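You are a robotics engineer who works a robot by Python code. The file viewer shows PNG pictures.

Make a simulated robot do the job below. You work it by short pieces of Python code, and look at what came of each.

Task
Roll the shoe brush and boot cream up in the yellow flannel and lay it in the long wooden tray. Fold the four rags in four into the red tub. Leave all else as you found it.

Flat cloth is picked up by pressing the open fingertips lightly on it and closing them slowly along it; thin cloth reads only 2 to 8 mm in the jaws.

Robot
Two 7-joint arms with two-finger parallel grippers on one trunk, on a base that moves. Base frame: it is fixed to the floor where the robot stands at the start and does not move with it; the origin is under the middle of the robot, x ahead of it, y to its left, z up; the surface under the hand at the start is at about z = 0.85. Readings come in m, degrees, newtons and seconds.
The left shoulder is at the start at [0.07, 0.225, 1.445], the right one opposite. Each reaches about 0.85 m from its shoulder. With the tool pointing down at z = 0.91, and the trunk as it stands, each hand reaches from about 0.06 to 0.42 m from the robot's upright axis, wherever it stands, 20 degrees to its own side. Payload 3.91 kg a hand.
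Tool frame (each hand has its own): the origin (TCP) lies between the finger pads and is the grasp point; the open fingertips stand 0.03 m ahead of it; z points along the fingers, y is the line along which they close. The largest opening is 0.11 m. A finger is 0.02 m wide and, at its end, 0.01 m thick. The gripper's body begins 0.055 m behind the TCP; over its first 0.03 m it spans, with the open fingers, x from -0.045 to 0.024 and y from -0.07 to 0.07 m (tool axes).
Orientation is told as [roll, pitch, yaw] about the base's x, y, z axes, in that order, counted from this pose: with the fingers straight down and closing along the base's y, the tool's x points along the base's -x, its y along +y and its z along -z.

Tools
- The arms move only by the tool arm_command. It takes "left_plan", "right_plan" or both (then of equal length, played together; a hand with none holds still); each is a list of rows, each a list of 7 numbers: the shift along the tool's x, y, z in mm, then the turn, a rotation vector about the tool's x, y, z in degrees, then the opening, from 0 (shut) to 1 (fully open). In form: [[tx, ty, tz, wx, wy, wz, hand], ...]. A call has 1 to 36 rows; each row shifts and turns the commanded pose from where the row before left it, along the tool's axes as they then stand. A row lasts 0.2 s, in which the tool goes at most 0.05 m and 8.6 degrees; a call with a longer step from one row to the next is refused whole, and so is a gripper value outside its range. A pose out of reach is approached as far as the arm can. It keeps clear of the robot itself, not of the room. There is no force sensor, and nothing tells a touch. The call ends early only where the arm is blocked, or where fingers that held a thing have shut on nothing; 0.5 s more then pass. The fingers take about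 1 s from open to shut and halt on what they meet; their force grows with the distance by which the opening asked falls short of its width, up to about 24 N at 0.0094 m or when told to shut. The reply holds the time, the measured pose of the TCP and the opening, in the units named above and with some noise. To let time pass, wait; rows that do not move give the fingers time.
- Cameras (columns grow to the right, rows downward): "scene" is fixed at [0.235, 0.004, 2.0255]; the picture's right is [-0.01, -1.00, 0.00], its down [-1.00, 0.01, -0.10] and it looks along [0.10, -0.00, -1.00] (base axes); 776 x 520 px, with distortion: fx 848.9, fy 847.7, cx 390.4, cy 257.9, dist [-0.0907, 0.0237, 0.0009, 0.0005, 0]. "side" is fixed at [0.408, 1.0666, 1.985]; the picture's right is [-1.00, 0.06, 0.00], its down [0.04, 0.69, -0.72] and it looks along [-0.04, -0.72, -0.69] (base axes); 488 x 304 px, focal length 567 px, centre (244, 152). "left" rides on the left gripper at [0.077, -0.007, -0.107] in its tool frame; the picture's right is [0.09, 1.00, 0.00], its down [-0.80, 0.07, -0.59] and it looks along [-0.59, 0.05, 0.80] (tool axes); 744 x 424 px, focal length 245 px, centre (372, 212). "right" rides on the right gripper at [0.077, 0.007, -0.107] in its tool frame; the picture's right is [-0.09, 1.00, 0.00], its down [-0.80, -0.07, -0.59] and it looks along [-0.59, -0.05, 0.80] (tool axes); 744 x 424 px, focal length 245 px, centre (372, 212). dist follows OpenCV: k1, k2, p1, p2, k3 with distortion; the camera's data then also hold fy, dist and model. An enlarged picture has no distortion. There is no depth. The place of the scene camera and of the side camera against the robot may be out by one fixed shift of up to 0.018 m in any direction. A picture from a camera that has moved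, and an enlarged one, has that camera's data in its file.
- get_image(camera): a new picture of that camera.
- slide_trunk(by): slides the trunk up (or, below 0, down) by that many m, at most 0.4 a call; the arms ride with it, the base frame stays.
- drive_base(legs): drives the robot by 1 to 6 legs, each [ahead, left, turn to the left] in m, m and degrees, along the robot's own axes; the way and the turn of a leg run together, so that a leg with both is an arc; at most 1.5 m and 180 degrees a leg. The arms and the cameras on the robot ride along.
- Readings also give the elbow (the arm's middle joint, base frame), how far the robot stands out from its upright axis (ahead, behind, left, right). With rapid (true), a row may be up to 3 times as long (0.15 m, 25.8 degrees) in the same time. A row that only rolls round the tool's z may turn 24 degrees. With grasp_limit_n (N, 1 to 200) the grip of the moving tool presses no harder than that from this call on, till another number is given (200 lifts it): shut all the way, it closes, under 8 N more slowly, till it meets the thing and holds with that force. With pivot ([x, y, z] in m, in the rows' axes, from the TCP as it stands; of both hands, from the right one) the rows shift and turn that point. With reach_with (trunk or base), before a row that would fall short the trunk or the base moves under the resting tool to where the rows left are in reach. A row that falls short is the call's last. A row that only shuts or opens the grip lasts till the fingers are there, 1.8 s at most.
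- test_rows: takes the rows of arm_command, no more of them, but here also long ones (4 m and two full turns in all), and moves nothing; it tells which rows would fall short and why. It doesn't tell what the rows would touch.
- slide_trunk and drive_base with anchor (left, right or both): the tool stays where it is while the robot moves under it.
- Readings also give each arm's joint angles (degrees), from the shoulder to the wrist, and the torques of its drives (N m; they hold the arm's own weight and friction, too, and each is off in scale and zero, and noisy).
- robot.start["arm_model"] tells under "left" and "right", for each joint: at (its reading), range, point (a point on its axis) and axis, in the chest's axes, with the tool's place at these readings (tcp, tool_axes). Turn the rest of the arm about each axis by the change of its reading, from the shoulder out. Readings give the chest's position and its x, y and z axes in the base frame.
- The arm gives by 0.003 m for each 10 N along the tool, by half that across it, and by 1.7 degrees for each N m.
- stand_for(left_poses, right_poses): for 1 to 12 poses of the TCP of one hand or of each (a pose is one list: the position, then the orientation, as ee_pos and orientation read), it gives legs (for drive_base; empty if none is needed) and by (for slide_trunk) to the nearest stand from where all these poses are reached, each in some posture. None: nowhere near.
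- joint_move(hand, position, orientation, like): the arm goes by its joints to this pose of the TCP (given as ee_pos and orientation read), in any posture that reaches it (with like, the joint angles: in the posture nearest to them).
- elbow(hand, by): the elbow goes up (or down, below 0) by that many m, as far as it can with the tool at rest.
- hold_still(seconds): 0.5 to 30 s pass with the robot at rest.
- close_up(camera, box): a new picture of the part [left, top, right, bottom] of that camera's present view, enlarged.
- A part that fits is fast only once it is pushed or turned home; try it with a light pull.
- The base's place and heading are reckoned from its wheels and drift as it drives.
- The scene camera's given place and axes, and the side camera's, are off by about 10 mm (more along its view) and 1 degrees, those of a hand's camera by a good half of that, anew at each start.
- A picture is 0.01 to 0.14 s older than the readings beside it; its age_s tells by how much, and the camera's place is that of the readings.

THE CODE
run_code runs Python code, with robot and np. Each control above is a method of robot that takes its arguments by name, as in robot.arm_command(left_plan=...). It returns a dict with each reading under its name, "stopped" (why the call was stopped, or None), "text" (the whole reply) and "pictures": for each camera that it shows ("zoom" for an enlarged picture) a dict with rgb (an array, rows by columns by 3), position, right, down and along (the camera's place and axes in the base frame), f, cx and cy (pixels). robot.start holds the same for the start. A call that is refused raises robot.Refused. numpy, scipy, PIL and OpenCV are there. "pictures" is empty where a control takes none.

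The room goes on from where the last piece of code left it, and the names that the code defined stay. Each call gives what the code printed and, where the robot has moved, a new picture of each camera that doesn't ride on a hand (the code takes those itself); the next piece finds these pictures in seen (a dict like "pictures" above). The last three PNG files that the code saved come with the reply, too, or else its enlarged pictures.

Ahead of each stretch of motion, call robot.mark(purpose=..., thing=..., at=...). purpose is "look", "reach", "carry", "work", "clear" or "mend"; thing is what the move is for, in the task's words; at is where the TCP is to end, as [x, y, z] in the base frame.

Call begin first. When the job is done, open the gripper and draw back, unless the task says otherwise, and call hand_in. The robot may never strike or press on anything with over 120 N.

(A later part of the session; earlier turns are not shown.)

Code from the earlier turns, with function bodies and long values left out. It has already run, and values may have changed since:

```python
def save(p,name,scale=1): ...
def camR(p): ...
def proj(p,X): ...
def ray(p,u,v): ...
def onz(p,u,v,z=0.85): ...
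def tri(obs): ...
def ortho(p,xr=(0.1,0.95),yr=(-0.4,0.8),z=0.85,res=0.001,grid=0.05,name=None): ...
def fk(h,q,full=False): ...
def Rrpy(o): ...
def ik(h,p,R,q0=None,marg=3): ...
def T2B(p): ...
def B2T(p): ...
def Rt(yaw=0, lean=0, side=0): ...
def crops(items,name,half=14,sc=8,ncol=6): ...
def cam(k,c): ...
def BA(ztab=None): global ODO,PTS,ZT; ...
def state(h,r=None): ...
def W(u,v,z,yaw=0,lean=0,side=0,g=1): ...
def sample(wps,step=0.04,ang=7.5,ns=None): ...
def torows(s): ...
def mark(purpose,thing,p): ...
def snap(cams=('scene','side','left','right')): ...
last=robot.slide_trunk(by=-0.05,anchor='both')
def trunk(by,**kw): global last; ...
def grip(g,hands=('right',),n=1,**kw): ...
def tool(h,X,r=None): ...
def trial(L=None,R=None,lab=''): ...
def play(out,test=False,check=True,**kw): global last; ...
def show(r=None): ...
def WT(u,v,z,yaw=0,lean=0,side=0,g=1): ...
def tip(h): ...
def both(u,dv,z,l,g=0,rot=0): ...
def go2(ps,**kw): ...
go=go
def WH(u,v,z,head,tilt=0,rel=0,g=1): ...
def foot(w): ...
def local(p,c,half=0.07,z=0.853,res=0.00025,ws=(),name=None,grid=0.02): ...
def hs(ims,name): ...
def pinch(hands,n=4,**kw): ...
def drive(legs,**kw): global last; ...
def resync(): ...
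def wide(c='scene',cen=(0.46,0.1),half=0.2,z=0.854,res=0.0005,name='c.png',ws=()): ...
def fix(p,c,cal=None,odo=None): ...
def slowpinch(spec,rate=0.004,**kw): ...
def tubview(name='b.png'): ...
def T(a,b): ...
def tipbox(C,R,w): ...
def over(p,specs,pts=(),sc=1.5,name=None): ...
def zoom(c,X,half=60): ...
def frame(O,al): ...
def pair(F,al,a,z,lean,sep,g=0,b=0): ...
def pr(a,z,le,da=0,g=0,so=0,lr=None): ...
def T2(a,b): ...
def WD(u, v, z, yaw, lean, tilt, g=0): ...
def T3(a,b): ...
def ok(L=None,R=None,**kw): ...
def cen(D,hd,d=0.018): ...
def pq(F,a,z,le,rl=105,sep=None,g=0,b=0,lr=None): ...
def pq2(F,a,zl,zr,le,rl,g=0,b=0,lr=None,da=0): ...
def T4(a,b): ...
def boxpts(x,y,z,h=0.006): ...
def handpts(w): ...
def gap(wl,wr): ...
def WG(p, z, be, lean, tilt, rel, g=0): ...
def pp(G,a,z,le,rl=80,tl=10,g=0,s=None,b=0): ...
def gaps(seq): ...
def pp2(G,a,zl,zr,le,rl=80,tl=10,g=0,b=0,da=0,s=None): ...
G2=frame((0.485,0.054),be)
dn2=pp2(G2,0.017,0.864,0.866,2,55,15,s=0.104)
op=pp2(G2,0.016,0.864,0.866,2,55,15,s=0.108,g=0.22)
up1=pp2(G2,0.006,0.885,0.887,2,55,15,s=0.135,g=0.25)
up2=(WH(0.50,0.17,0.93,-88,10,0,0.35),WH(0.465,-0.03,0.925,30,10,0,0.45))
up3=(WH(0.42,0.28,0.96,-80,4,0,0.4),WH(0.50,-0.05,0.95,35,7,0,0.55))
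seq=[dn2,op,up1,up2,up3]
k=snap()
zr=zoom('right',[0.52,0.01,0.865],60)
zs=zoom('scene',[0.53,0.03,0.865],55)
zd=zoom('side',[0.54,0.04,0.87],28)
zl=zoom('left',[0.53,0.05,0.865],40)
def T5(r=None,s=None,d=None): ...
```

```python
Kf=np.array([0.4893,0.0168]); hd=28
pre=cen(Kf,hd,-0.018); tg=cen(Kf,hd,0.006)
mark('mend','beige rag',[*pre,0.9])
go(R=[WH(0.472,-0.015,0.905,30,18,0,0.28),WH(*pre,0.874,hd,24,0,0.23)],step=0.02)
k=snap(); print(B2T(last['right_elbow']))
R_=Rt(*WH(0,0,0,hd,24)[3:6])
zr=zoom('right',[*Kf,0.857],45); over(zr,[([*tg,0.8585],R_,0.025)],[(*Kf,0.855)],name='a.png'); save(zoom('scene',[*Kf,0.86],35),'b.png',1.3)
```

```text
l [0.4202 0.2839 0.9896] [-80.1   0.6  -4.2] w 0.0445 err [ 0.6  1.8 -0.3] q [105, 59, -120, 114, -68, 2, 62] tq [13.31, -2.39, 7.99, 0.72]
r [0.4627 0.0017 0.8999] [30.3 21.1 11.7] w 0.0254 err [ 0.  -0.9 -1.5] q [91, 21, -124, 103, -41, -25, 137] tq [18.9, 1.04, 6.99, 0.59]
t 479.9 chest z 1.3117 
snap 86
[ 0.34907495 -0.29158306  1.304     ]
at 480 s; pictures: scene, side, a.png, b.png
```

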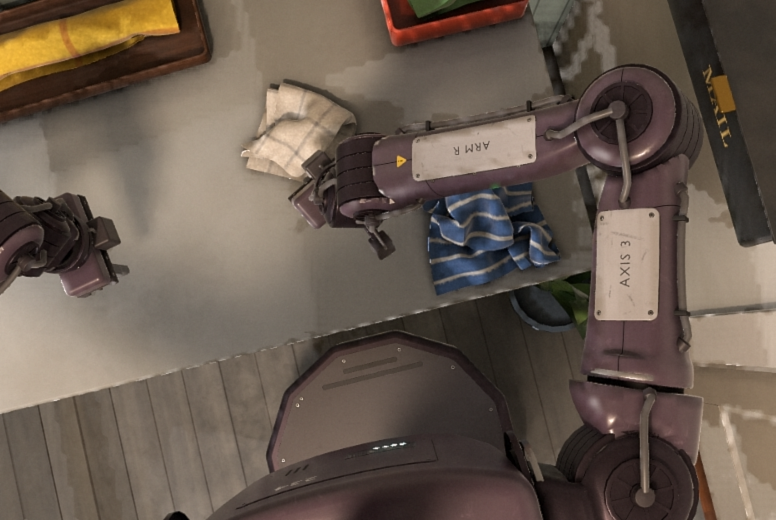

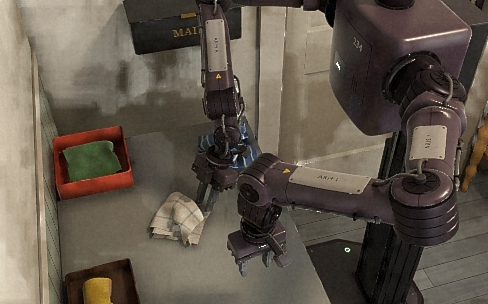

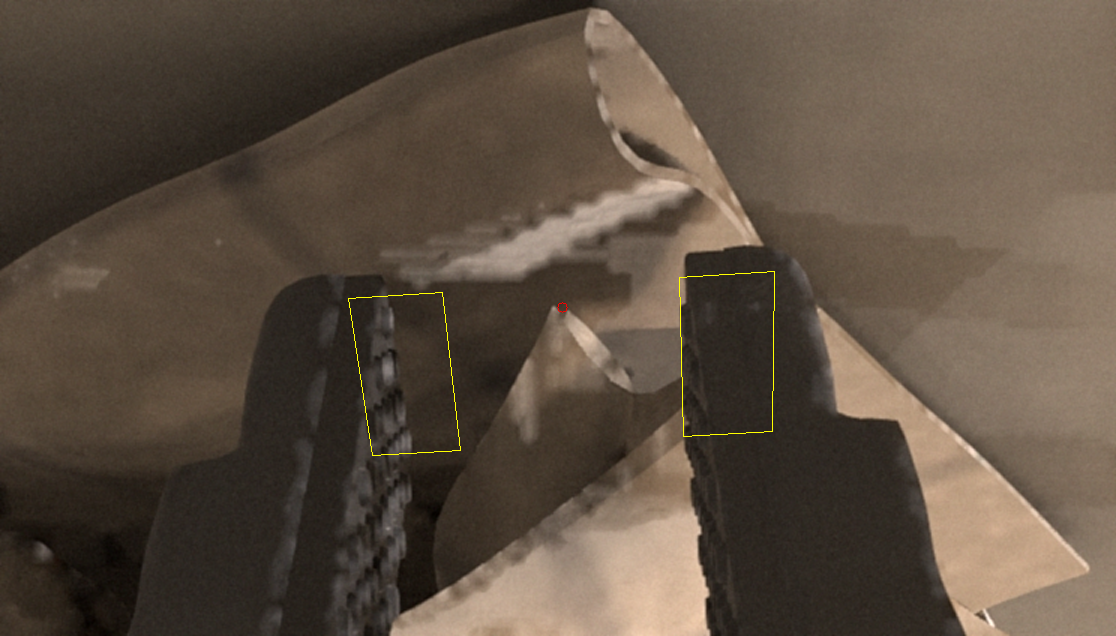

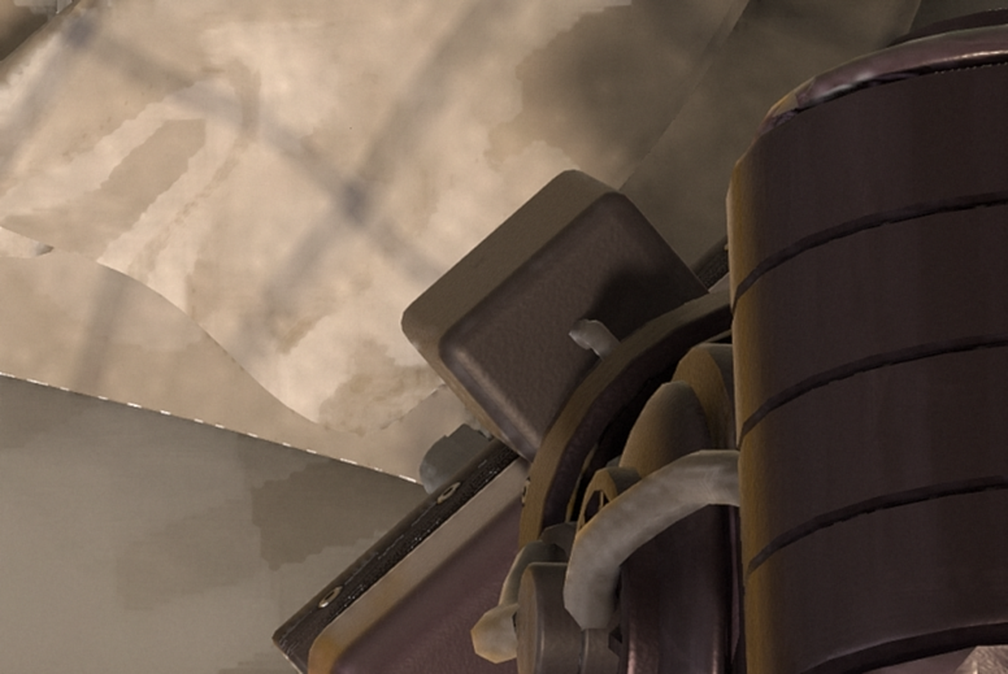

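```python
tg=cen(Kf,hd,0.007)+np.array([0.0007,-0.0012])
go(R=[WH(*cen(Kf,hd,-0.006),0.861,hd,24,0,0.21),WH(*tg,0.8585,hd,24,0,0.21)],step=0.008)
pinch(['right'],n=1)
save(zoom('right',[*Kf,0.857],55),'a.png',1.5); save(zoom('side',[0.51,0.03,0.87],25),'b.png',2.2)
```

```text
l [0.4201 0.2837 0.9897] [-80.1   0.6  -4.2] w 0.0445 err [ 0.5  1.6 -0.2] q [105, 59, -120, 114, -68, 2, 62] tq [13.42, -2.02, 8.01, 0.82]
r [0.4852 0.0121 0.8847] [30.4 20.9 11.6] w 0.0222 err [-0.2 -1.1 -1.2] q [88, 18, -123, 96, -39, -23, 134] tq [18.53, 0.07, 7.32, 0.26]
t 481.2 chest z 1.3117 
l [0.4199 0.2835 0.9898] [-80.1   0.6  -4.2] w 0.0445 err [ 0.3  1.4 -0.1] q [105, 59, -120, 114, -68, 2, 62] tq [13.43, -2.15, 7.84, 0.52]
r [0.4853 0.0125 0.8844] [30.1 21.3 11.8] w 0.002 err [-0.1 -0.7 -1.5] q [88, 18, -123, 96, -39, -23, 134] tq [18.9, 0.71, 6.93, 0.39]
t 482.5 chest z 1.3117
at 482 s; pictures: scene, side, a.png, b.png
```

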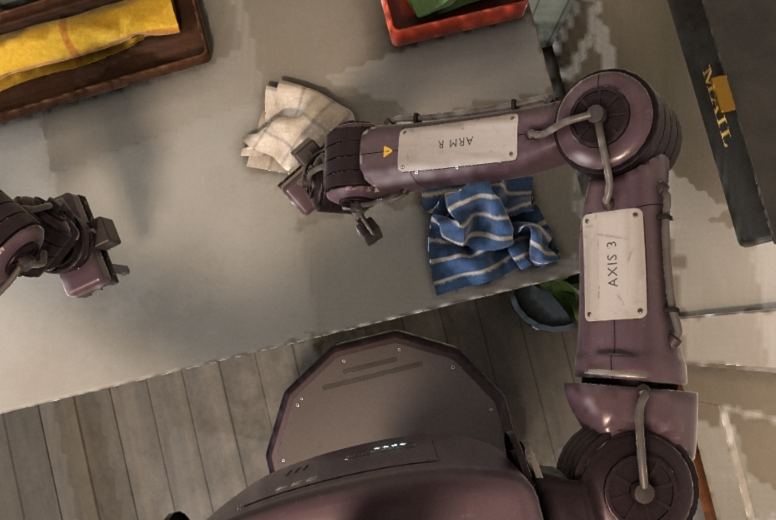

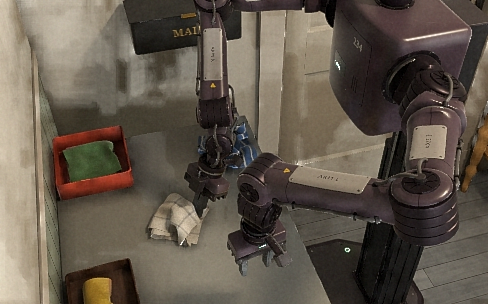

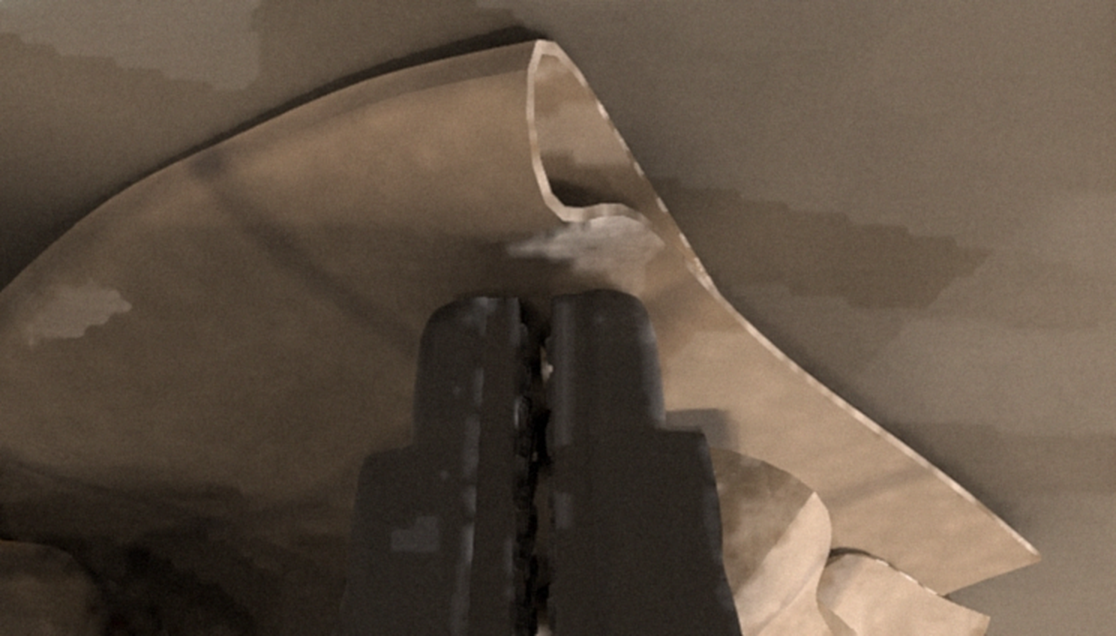

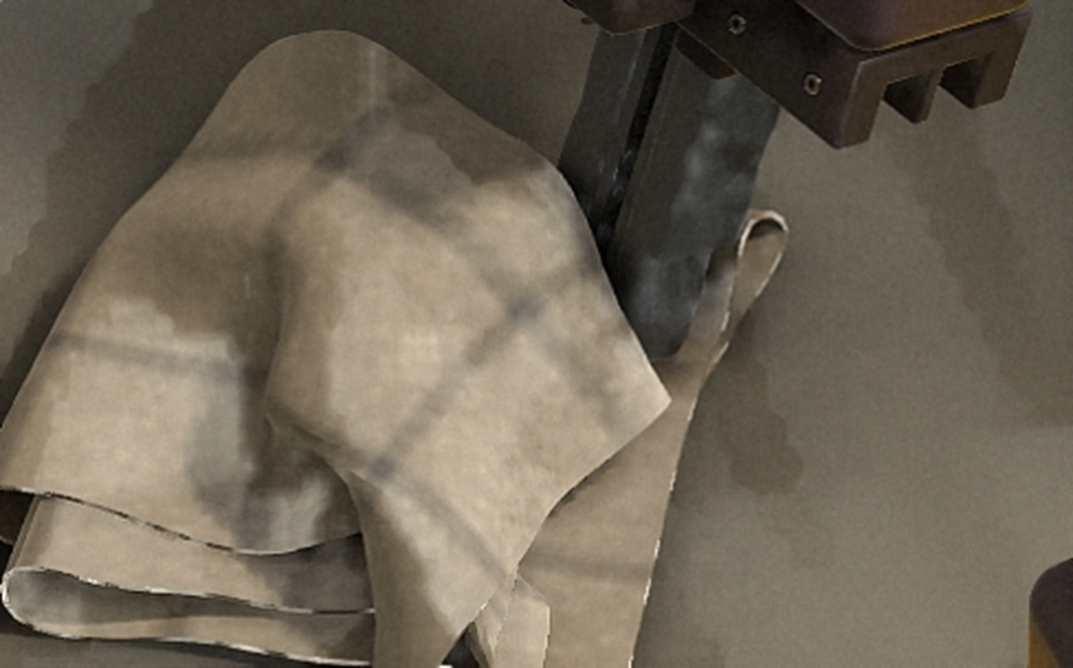

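```python
go(R=[WH(0.488,0.014,0.874,26,22,0,0),WH(0.468,0.006,0.876,18,16,0,0),WH(0.452,0.001,0.872,12,10,0,0)],step=0.009)
k=snap(); print(B2T(last['right_elbow']))
save(zoom('right',[0.48,0.0,0.86],80),'a.png',1.5); save(zoom('side',[0.53,0.03,0.87],30),'b.png',2.2); wide('scene',(0.53,0.03),0.13,name='c.png');
```

```text
l [0.4202 0.2836 0.9897] [-80.1   0.6  -4.2] w 0.0445 err [ 0.5  1.5 -0.2] q [106, 59, -120, 114, -68, 2, 63] tq [13.28, -2.37, 7.97, 0.68]
r [ 0.4464 -0.001   0.8998] [12.   9.7  1.9] w 0.002 err [-0.5 -0.9 -1.7] q [88, 16, -116, 96, -60, -14, 157] tq [18.62, 0.23, 7.45, 0.34]
t 484.5 chest z 1.3102 
snap 87
[ 0.35647501 -0.26352528  1.292     ]
at 485 s; pictures: scene, side, a.png, b.png, c.png
```

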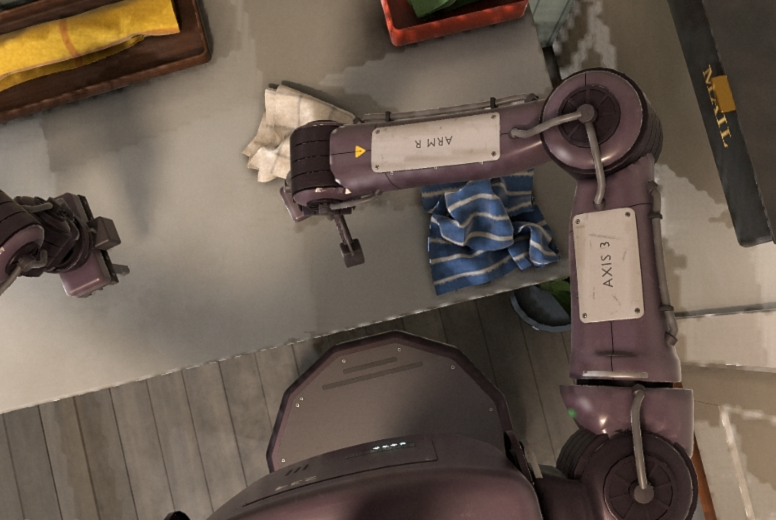

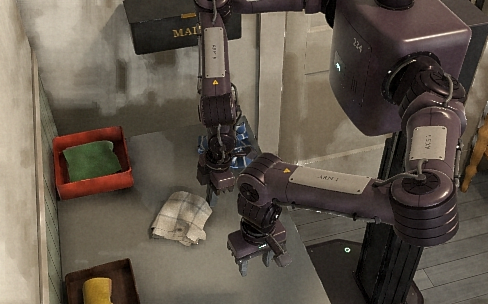

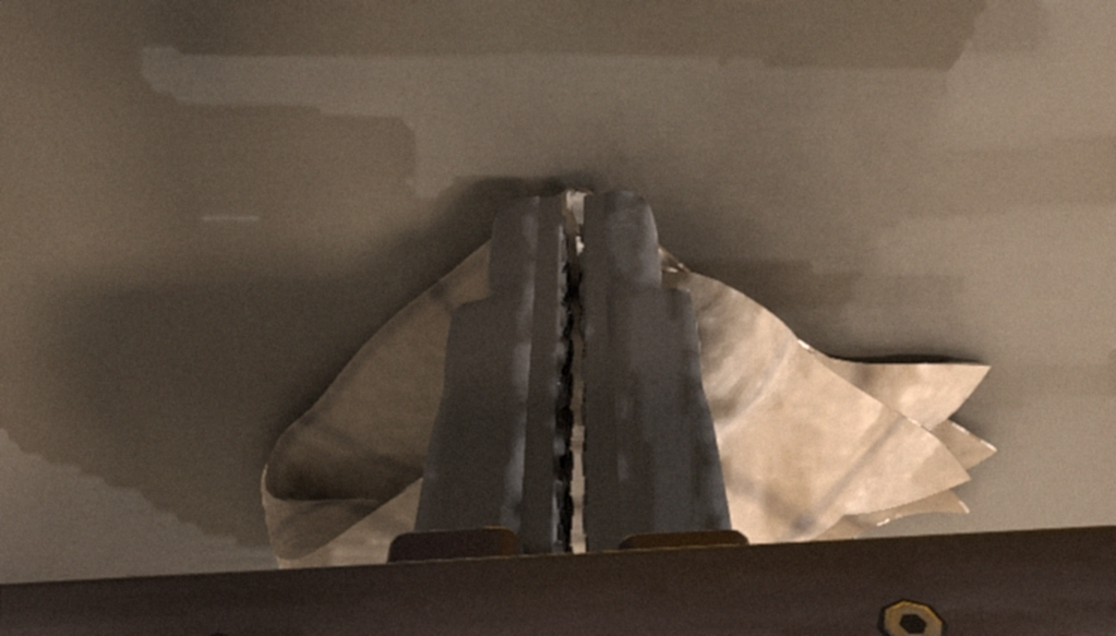

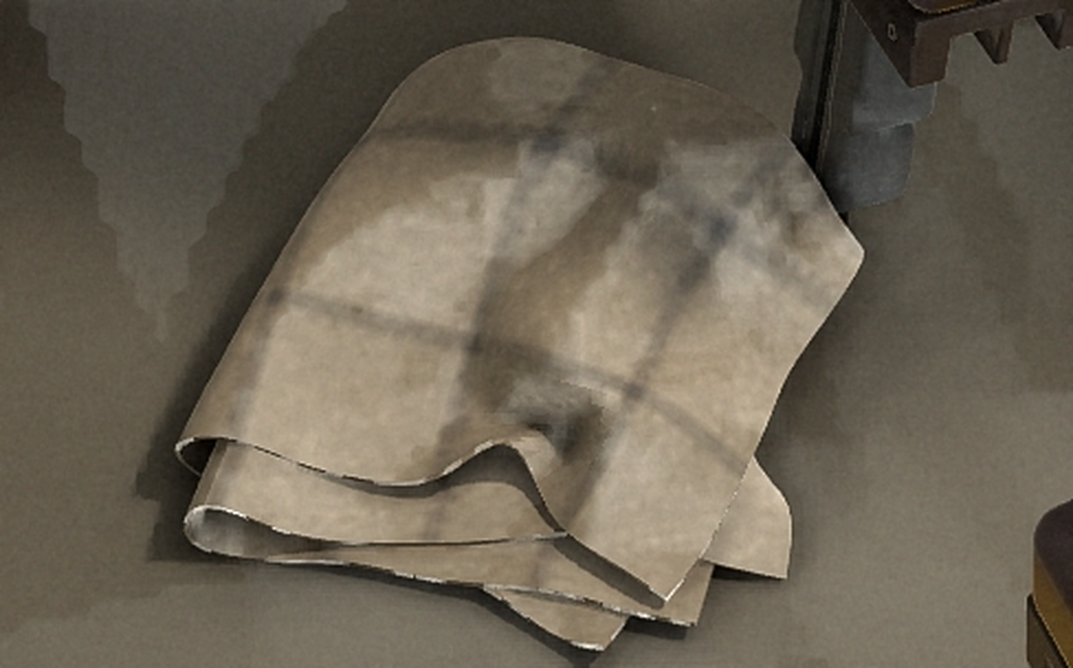

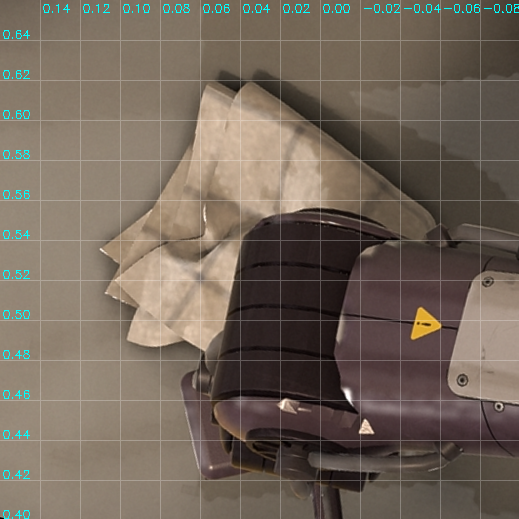

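```python
go(R=[WH(0.449,-0.003,0.884,14,-8,0,0),WH(0.450,-0.008,0.888,16,-28,0,0)],step=0.009,ang=6)
k=snap(); print(B2T(last['right_elbow']))
save(zoom('right',[0.49,-0.01,0.87],90),'a.png',1.5); save(zoom('side',[0.53,0.03,0.87],30),'b.png',2.2); wide('scene',(0.53,0.03),0.13,name='c.png');
```

```text
l [0.4199 0.2833 0.9899] [-80.1   0.6  -4.1] w 0.0445 err [ 0.3  1.3 -0. ] q [106, 59, -120, 114, -68, 2, 63] tq [13.2, -2.58, 7.99, 0.57]
r [ 0.4637 -0.0045  0.9129] [ 17.8 -26.8  -8.4] w 0.002 err [ 0.2 -0.4 -1.6] q [89, -13, -137, 47, -76, 50, 129] tq [21.67, 0.27, 4.29, -2.58]
t 487.3 chest z 1.3093 
snap 88
[ 0.35282952 -0.11707832  1.289     ]
at 487 s; pictures: scene, side, a.png, b.png, c.png
```

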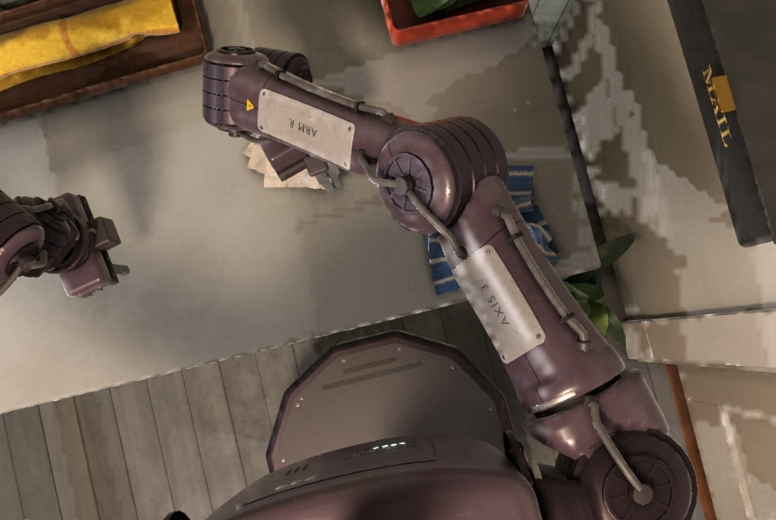

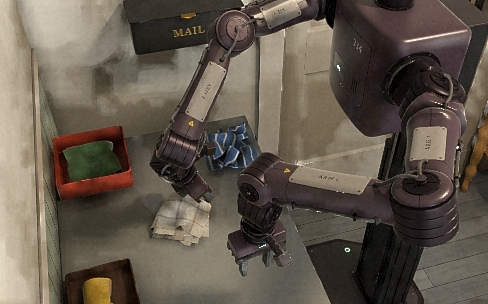

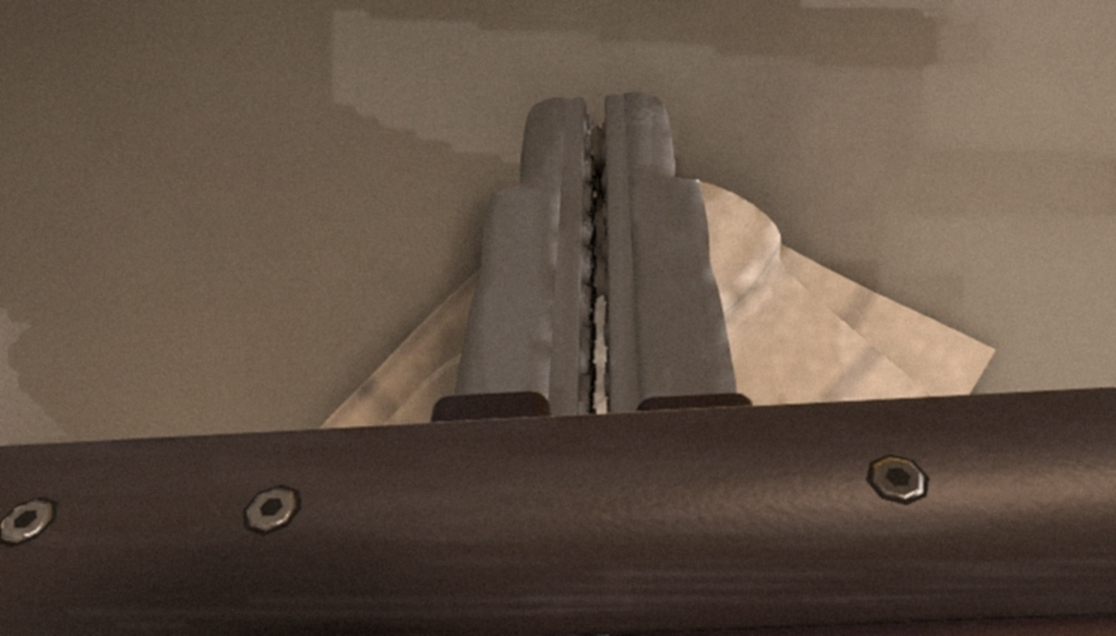

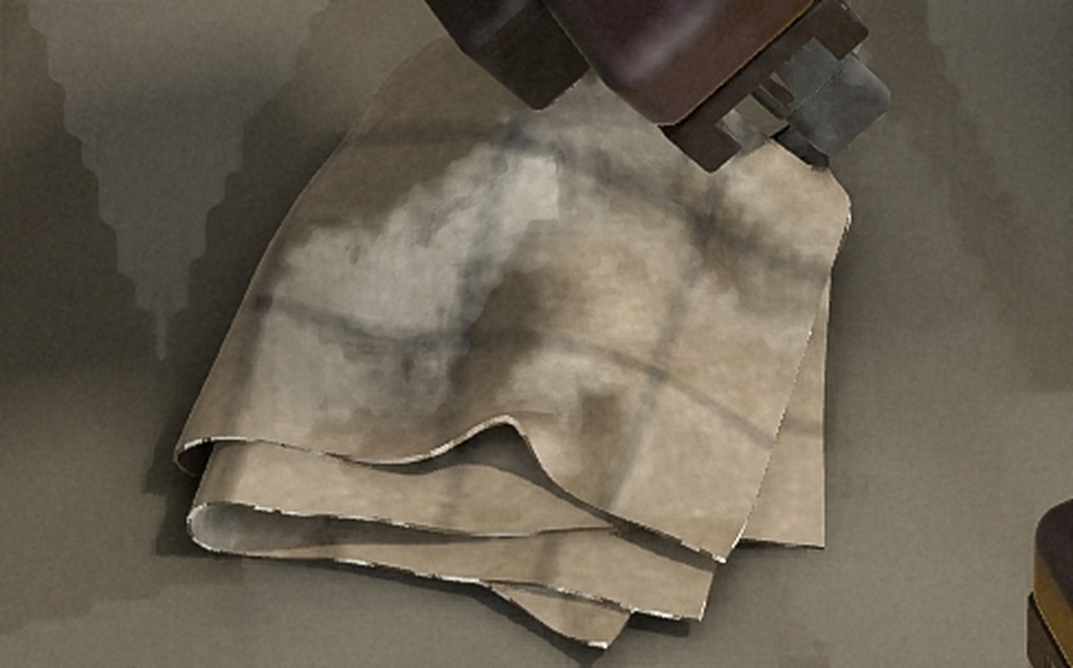

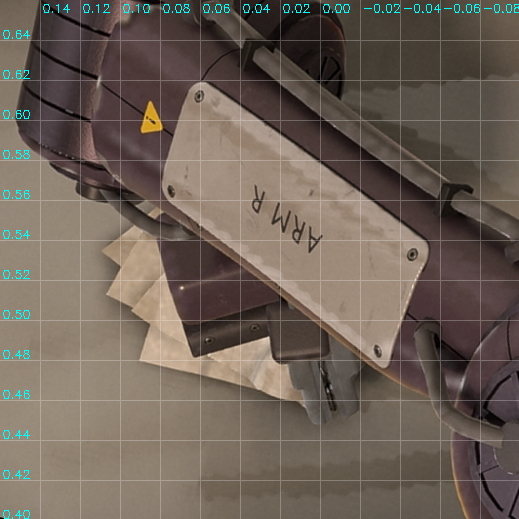

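```python
mark('clear','beige rag',[0.52,-0.05,0.97])
go(R=[WH(0.458,0.0,0.868,16,-28,0,0),WH(0.4575,0.0,0.868,16,-28,0,0.22),WH(0.450,-0.006,0.885,16,-24,0,0.28),WH(0.46,-0.025,0.925,30,-8,0,0.45),WH(0.50,-0.06,0.95,50,4,0,0.55)],step=[0.008,0.0003,0.012,0.022,0.025])
k=snap(); print(B2T(last['right_elbow']))
zr=zoom('right',[0.53,0.01,0.865],70); save(zr,'a.png',1.5); zd=zoom('side',[0.53,0.03,0.87],30); save(zd,'b.png',2.2); wide('scene',(0.53,0.03),0.13,name='c.png');
```

```text
l [0.42   0.2835 0.9898] [-80.1   0.6  -4.2] w 0.0445 err [ 0.4  1.4 -0.1] q [106, 59, -120, 114, -68, 2, 63] tq [13.37, -1.94, 7.83, 0.53]
r [ 0.4985 -0.062   0.9784] [50.1  2.8  2.7] w 0.0608 err [-0.2 -0.4 -1.5] q [106, 21, -124, 94, -57, 10, 112] tq [20.39, 0.06, 6.92, -2.03]
t 492.1 chest z 1.3097 
snap 89
[ 0.34202736 -0.29100737  1.376     ]
at 492 s; pictures: scene, side, a.png, b.png, c.png
```

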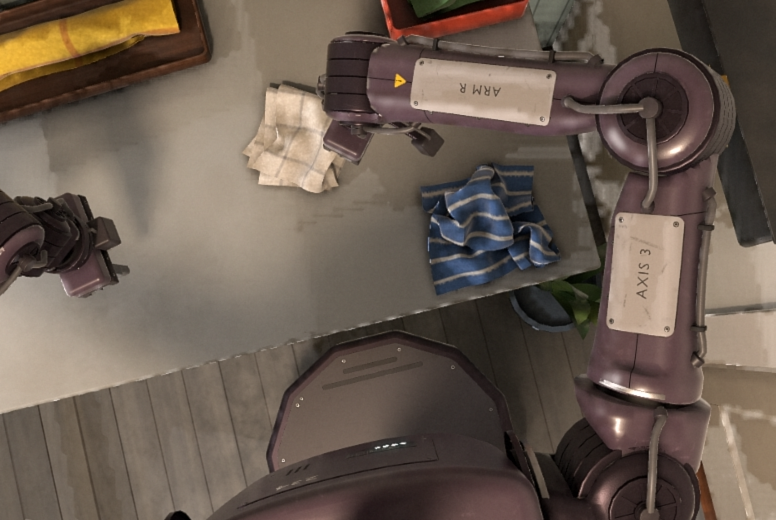

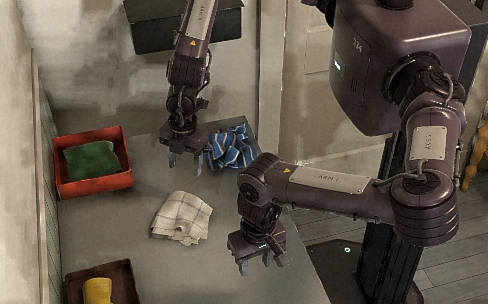

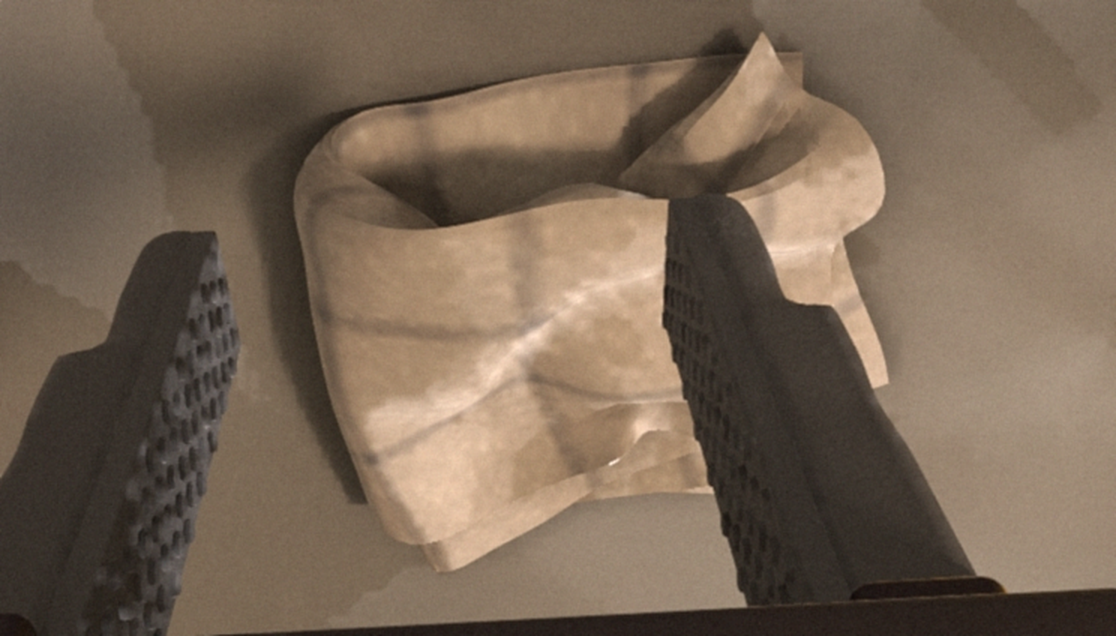

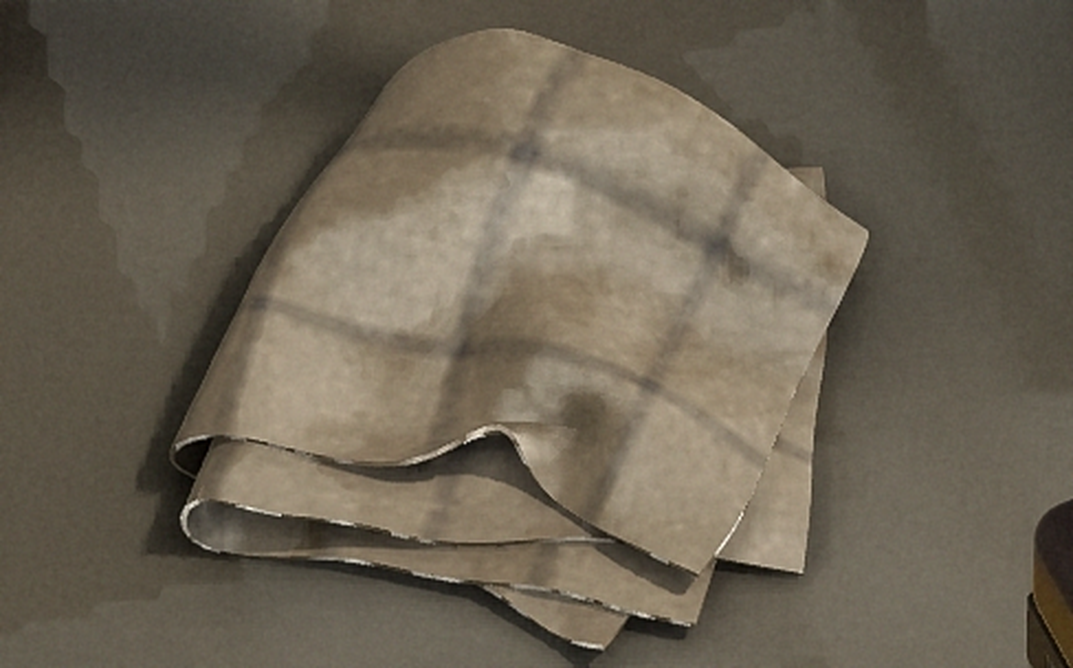

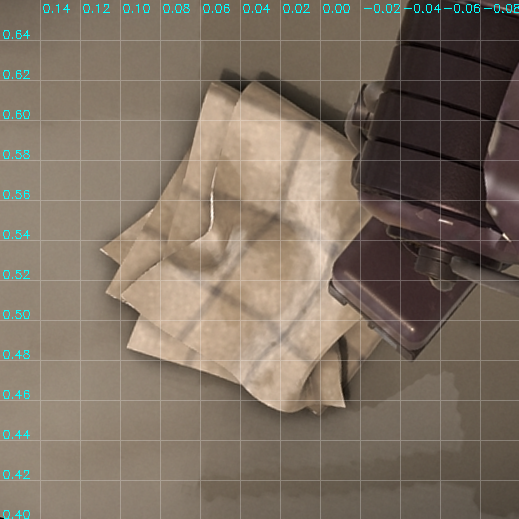

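```python
zs=zoom('scene',[0.56,0.02,0.865],50)
def T6(r,d): X,e=tri([(zr,r[0]/1.5,r[1]/1.5),(zd,d[0]/2.2,d[1]/2.2)]); return np.round(X,4),e
print('mid x1',T6((372,460),(258,301))); print('mid x2',T6((324,322),(365,146)))
print('c2x2',T6((527,333),(523,152))); print('c2x1',T6((527,378),(460,352)))
print('open end outer',T6((405,543),(190,437))); print('open end inner',T6((442,571),(195,503)))
for px in [(297,190),(312,300),(335,400),(372,490)]: print(px,[np.round(onz(zr,px[0]/1.5,px[1]/1.5,z),4) for z in (0.86,0.87)])
local(zr,(0.54,0.02),half=0.11,z=0.865,res=0.0003,name='a.png');
```

```text
mid x1 (array([0.5899, 0.0046, 0.8742]), [0.0002, 0.0002])
mid x2 (array([ 0.5605, -0.0343,  0.8773]), [0.0032, 0.0032])
c2x2 (array([ 0.5253, -0.0084,  0.8909]), [0.001, 0.001])
c2x1 (array([0.5485, 0.0209, 0.8613]), [0.0012, 0.0012])
open end outer (array([0.6108, 0.0362, 0.8699]), [0.0004, 0.0004])
open end inner (array([0.6129, 0.0536, 0.8683]), [0.0002, 0.0002])
(297, 190) [array([ 0.5509, -0.0567,  0.86  ]), array([ 0.5458, -0.0599,  0.87  ])]
(312, 300) [array([ 0.5715, -0.034 ,  0.86  ]), array([ 0.5655, -0.0382,  0.87  ])]
(335, 400) [array([ 0.5916, -0.0083,  0.86  ]), array([ 0.5847, -0.0137,  0.87  ])]
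(372, 490) [array([0.6092, 0.0217, 0.86  ]), array([0.6015, 0.015 , 0.87  ])]
at 492 s; pictures: a.png
```

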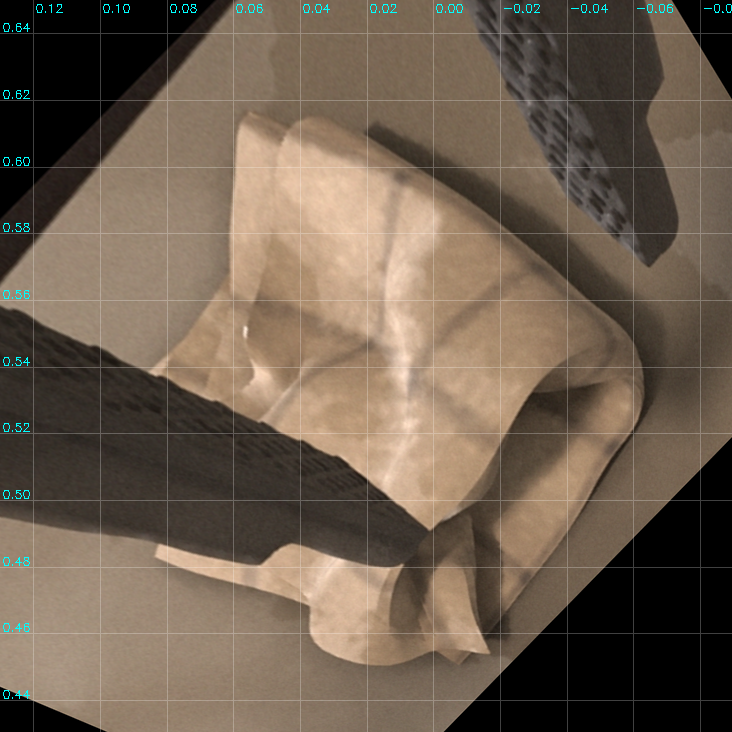

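```python
P=np.array([0.572,-0.0105]); al=53
dn=[WD(0.56,-0.02,0.91,al,6,0,0.43),WD(*P,0.885,al,6,0,0.43),WD(*P,0.858,al,6,0,0.43)]
drag=[WD(0.585,-0.016,0.868,al+1,7,6),WD(0.64,-0.035,0.876,56,9,15),WD(0.683,-0.057,0.895,43,14,18)]
tubp=[WD(0.713,-0.09,0.928,25,20,18),WD(0.733,-0.13,0.936,10,24,19),WD(0.74,-0.177,0.934,1,26,20),WD(0.738,-0.225,0.926,0,26,21),WD(0.735,-0.268,0.908,0,25,22)]
print(ok(R=dn+drag+tubp))
mark('reach','beige rag',[*P,0.888])
go(R=dn,step=[0.03,0.015,0.009])
pinch(['right'],n=2)
k=snap()
save(zoom('side',[0.53,0.03,0.87],30),'b.png',2.2); save(zoom('right',[0.55,-0.02,0.865],110),'c.png',1.5)
```

```text
True
l [0.4199 0.2835 0.9898] [-80.1   0.6  -4.2] w 0.0445 err [ 0.3  1.4 -0.1] q [106, 59, -120, 114, -68, 2, 63] tq [13.4, -2.2, 7.95, 0.67]
r [ 0.5699 -0.0134  0.8858] [53.   3.7  4.5] w 0.0472 err [-0.2 -0.4 -2. ] q [90, 5, -127, 62, -50, 15, 101] tq [23.67, 1.08, 5.74, -2.11]
t 494.3 chest z 1.3097 
l [0.42   0.2835 0.9898] [-80.1   0.6  -4.2] w 0.0445 err [ 0.4  1.4 -0.1] q [106, 59, -120, 114, -68, 2, 63] tq [13.5, -2.02, 7.91, 0.53]
r [ 0.5703 -0.0135  0.8866] [53.1  3.5  4.6] w 0.0121 err [ 0.2 -0.5 -1.2] q [90, 5, -127, 62, -50, 15, 101] tq [23.12, 1.07, 5.75, -2.3]
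t 500.7 chest z 1.3097 
snap 90
at 501 s; pictures: scene, side, b.png, c.png
```

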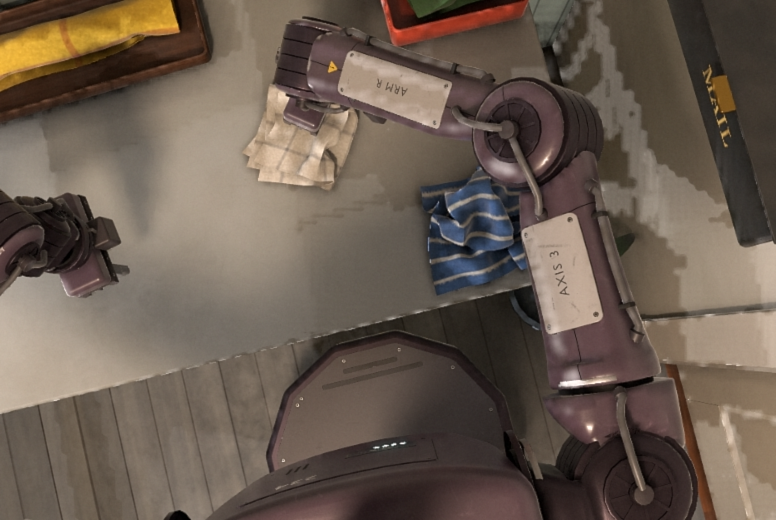

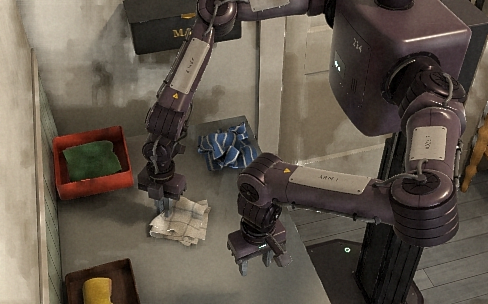

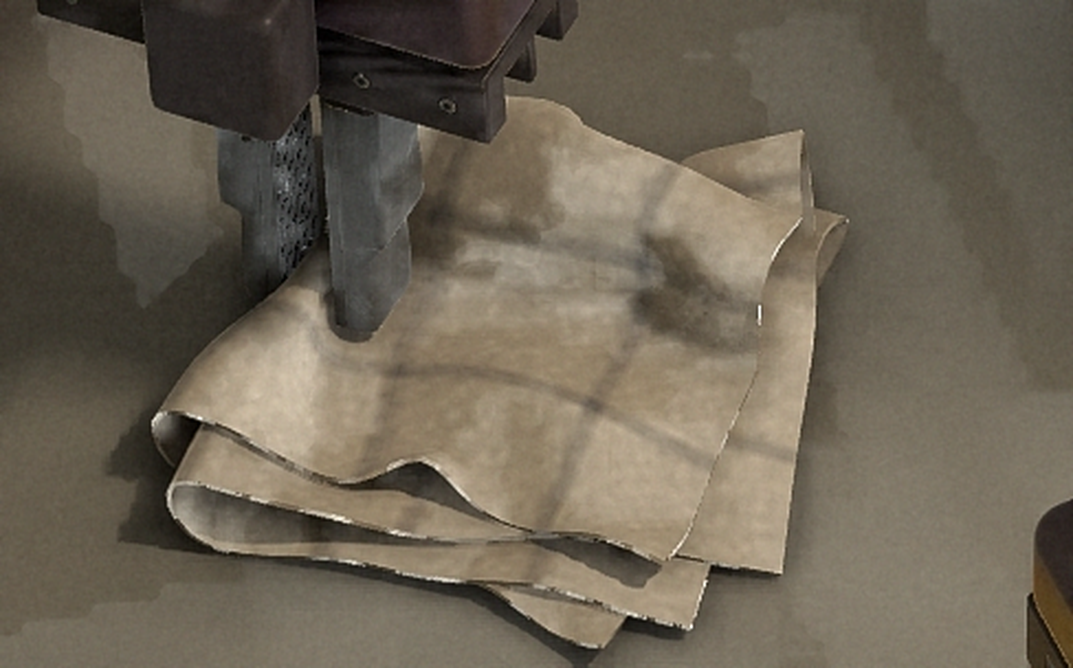

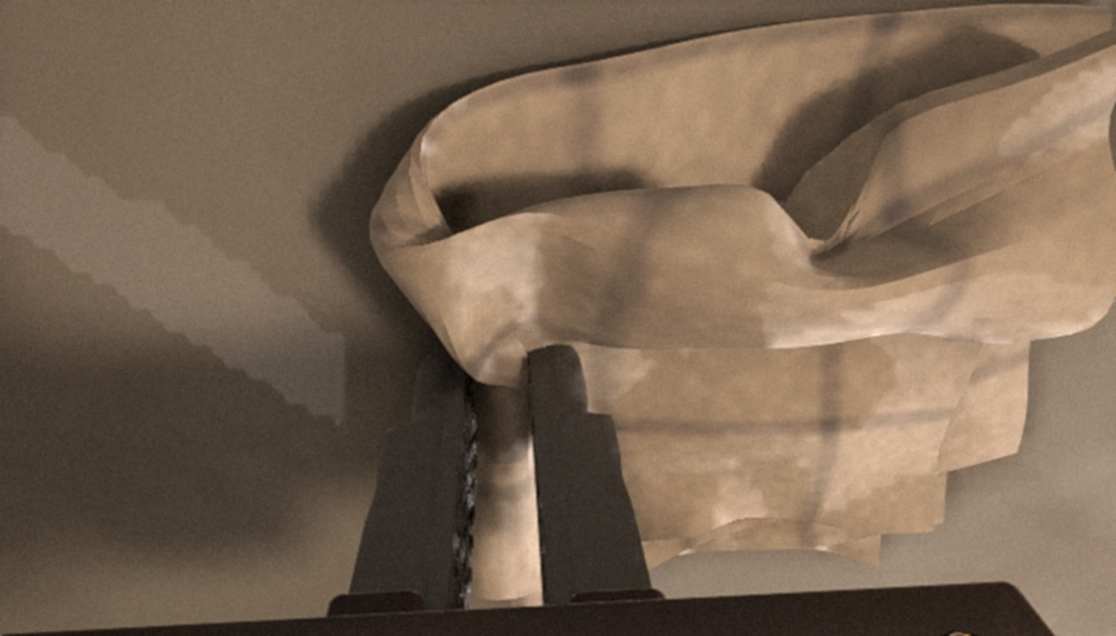

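```python
mark('carry','beige rag',tubp[-1][:3])
go(R=[WD(0.574,-0.0115,0.864,al,6,1),drag[0]],step=0.005)
k=snap()
save(zoom('side',[0.55,0.02,0.87],30),'b.png',2.2); save(zoom('right',[0.56,-0.02,0.865],110),'c.png',1.5)
```

```text
l [0.4201 0.2835 0.9898] [-80.1   0.6  -4.2] w 0.0445 err [ 0.5  1.4 -0.1] q [106, 59, -120, 114, -68, 2, 63] tq [13.21, -2.25, 7.95, 0.56]
r [ 0.5859 -0.022   0.8965] [53.7 -0.6  9.1] w 0.0117 err [ 0.5 -1.3 -1.1] q [89, 5, -127, 55, -50, 25, 95] tq [24.6, 0.97, 5.67, -2.44]
t 502.7 chest z 1.3097 
snap 91
at 503 s; pictures: scene, side, b.png, c.png
```

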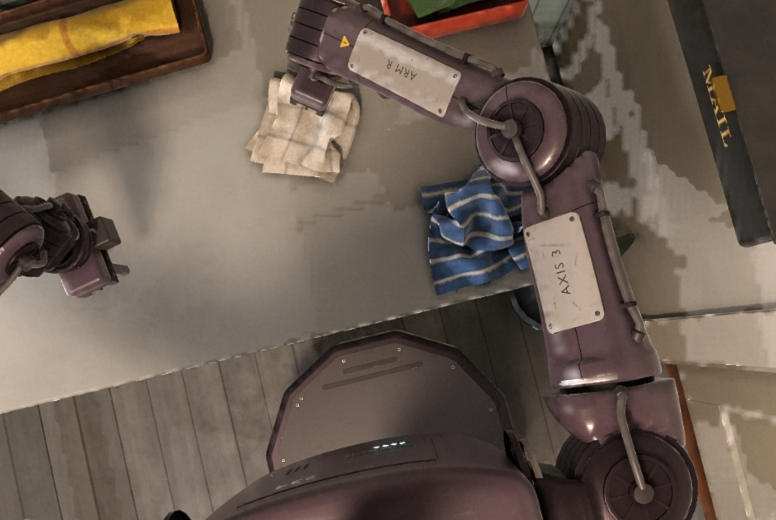

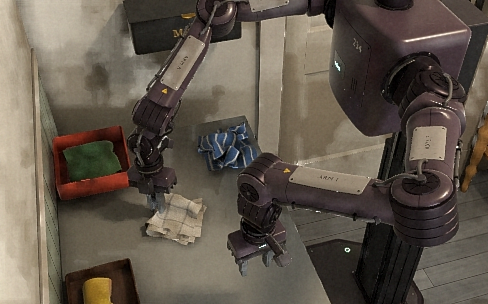

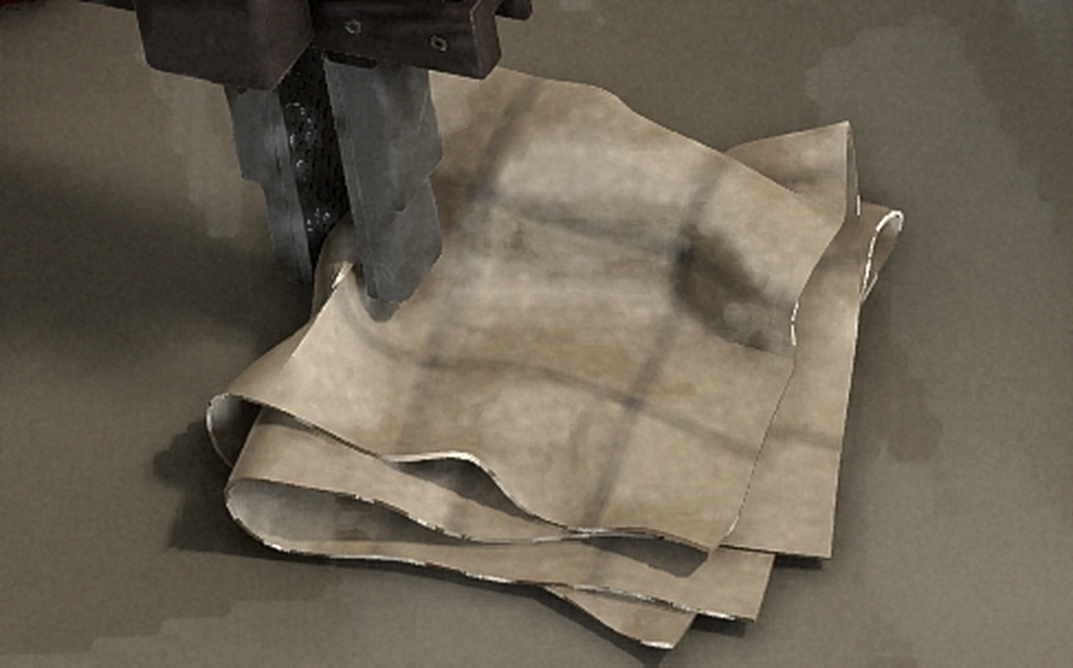

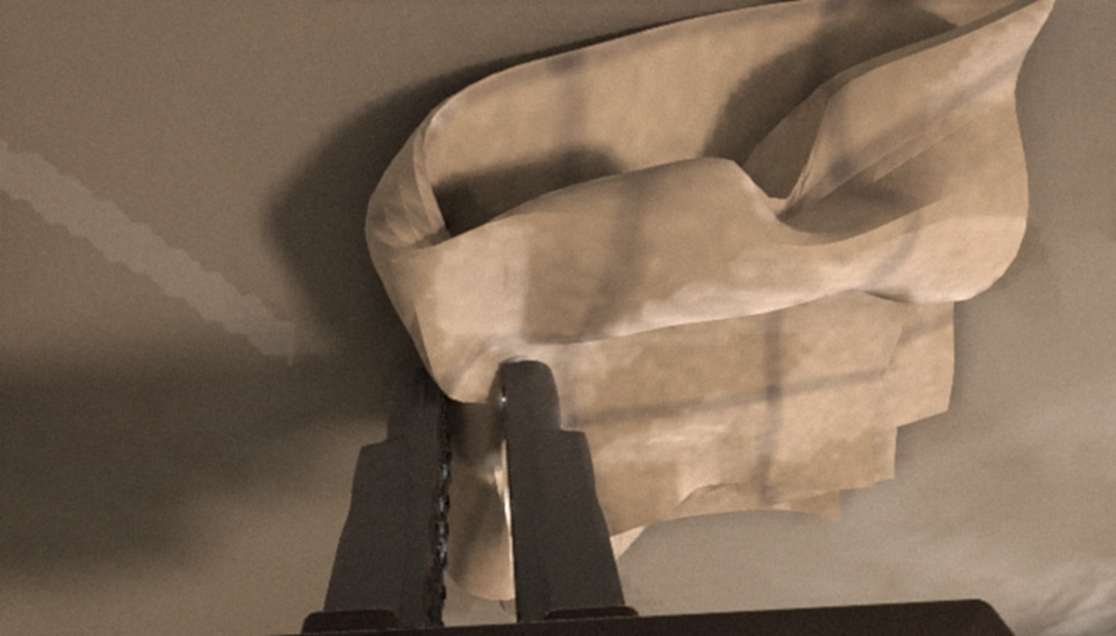

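```python
go(R=drag[1:]+tubp,step=0.016)
print(B2T(last['right_elbow']))
k=snap()
tubview(); save(cam(k,'right'),'c.png',1.5)
```

```text
l [0.42   0.283  0.9899] [-80.1   0.6  -4.1] w 0.0445 err [ 0.4  0.9 -0. ] q [106, 60, -120, 114, -68, 2, 63] tq [13.29, -2.21, 7.84, 0.59]
r [ 0.7221 -0.2792  0.9324] [-0.1 25.4 22. ] w 0.0121 err [-0.2 -1.  -0.8] q [51, -2, 40, 43, 2, -72, -28] tq [23.2, 2.4, -2.14, 7.05]
t 511.5 chest z 1.3105 
[ 0.30709317 -0.2010318   1.134     ]
snap 92
at 512 s; pictures: scene, side, b.png, c.png
```

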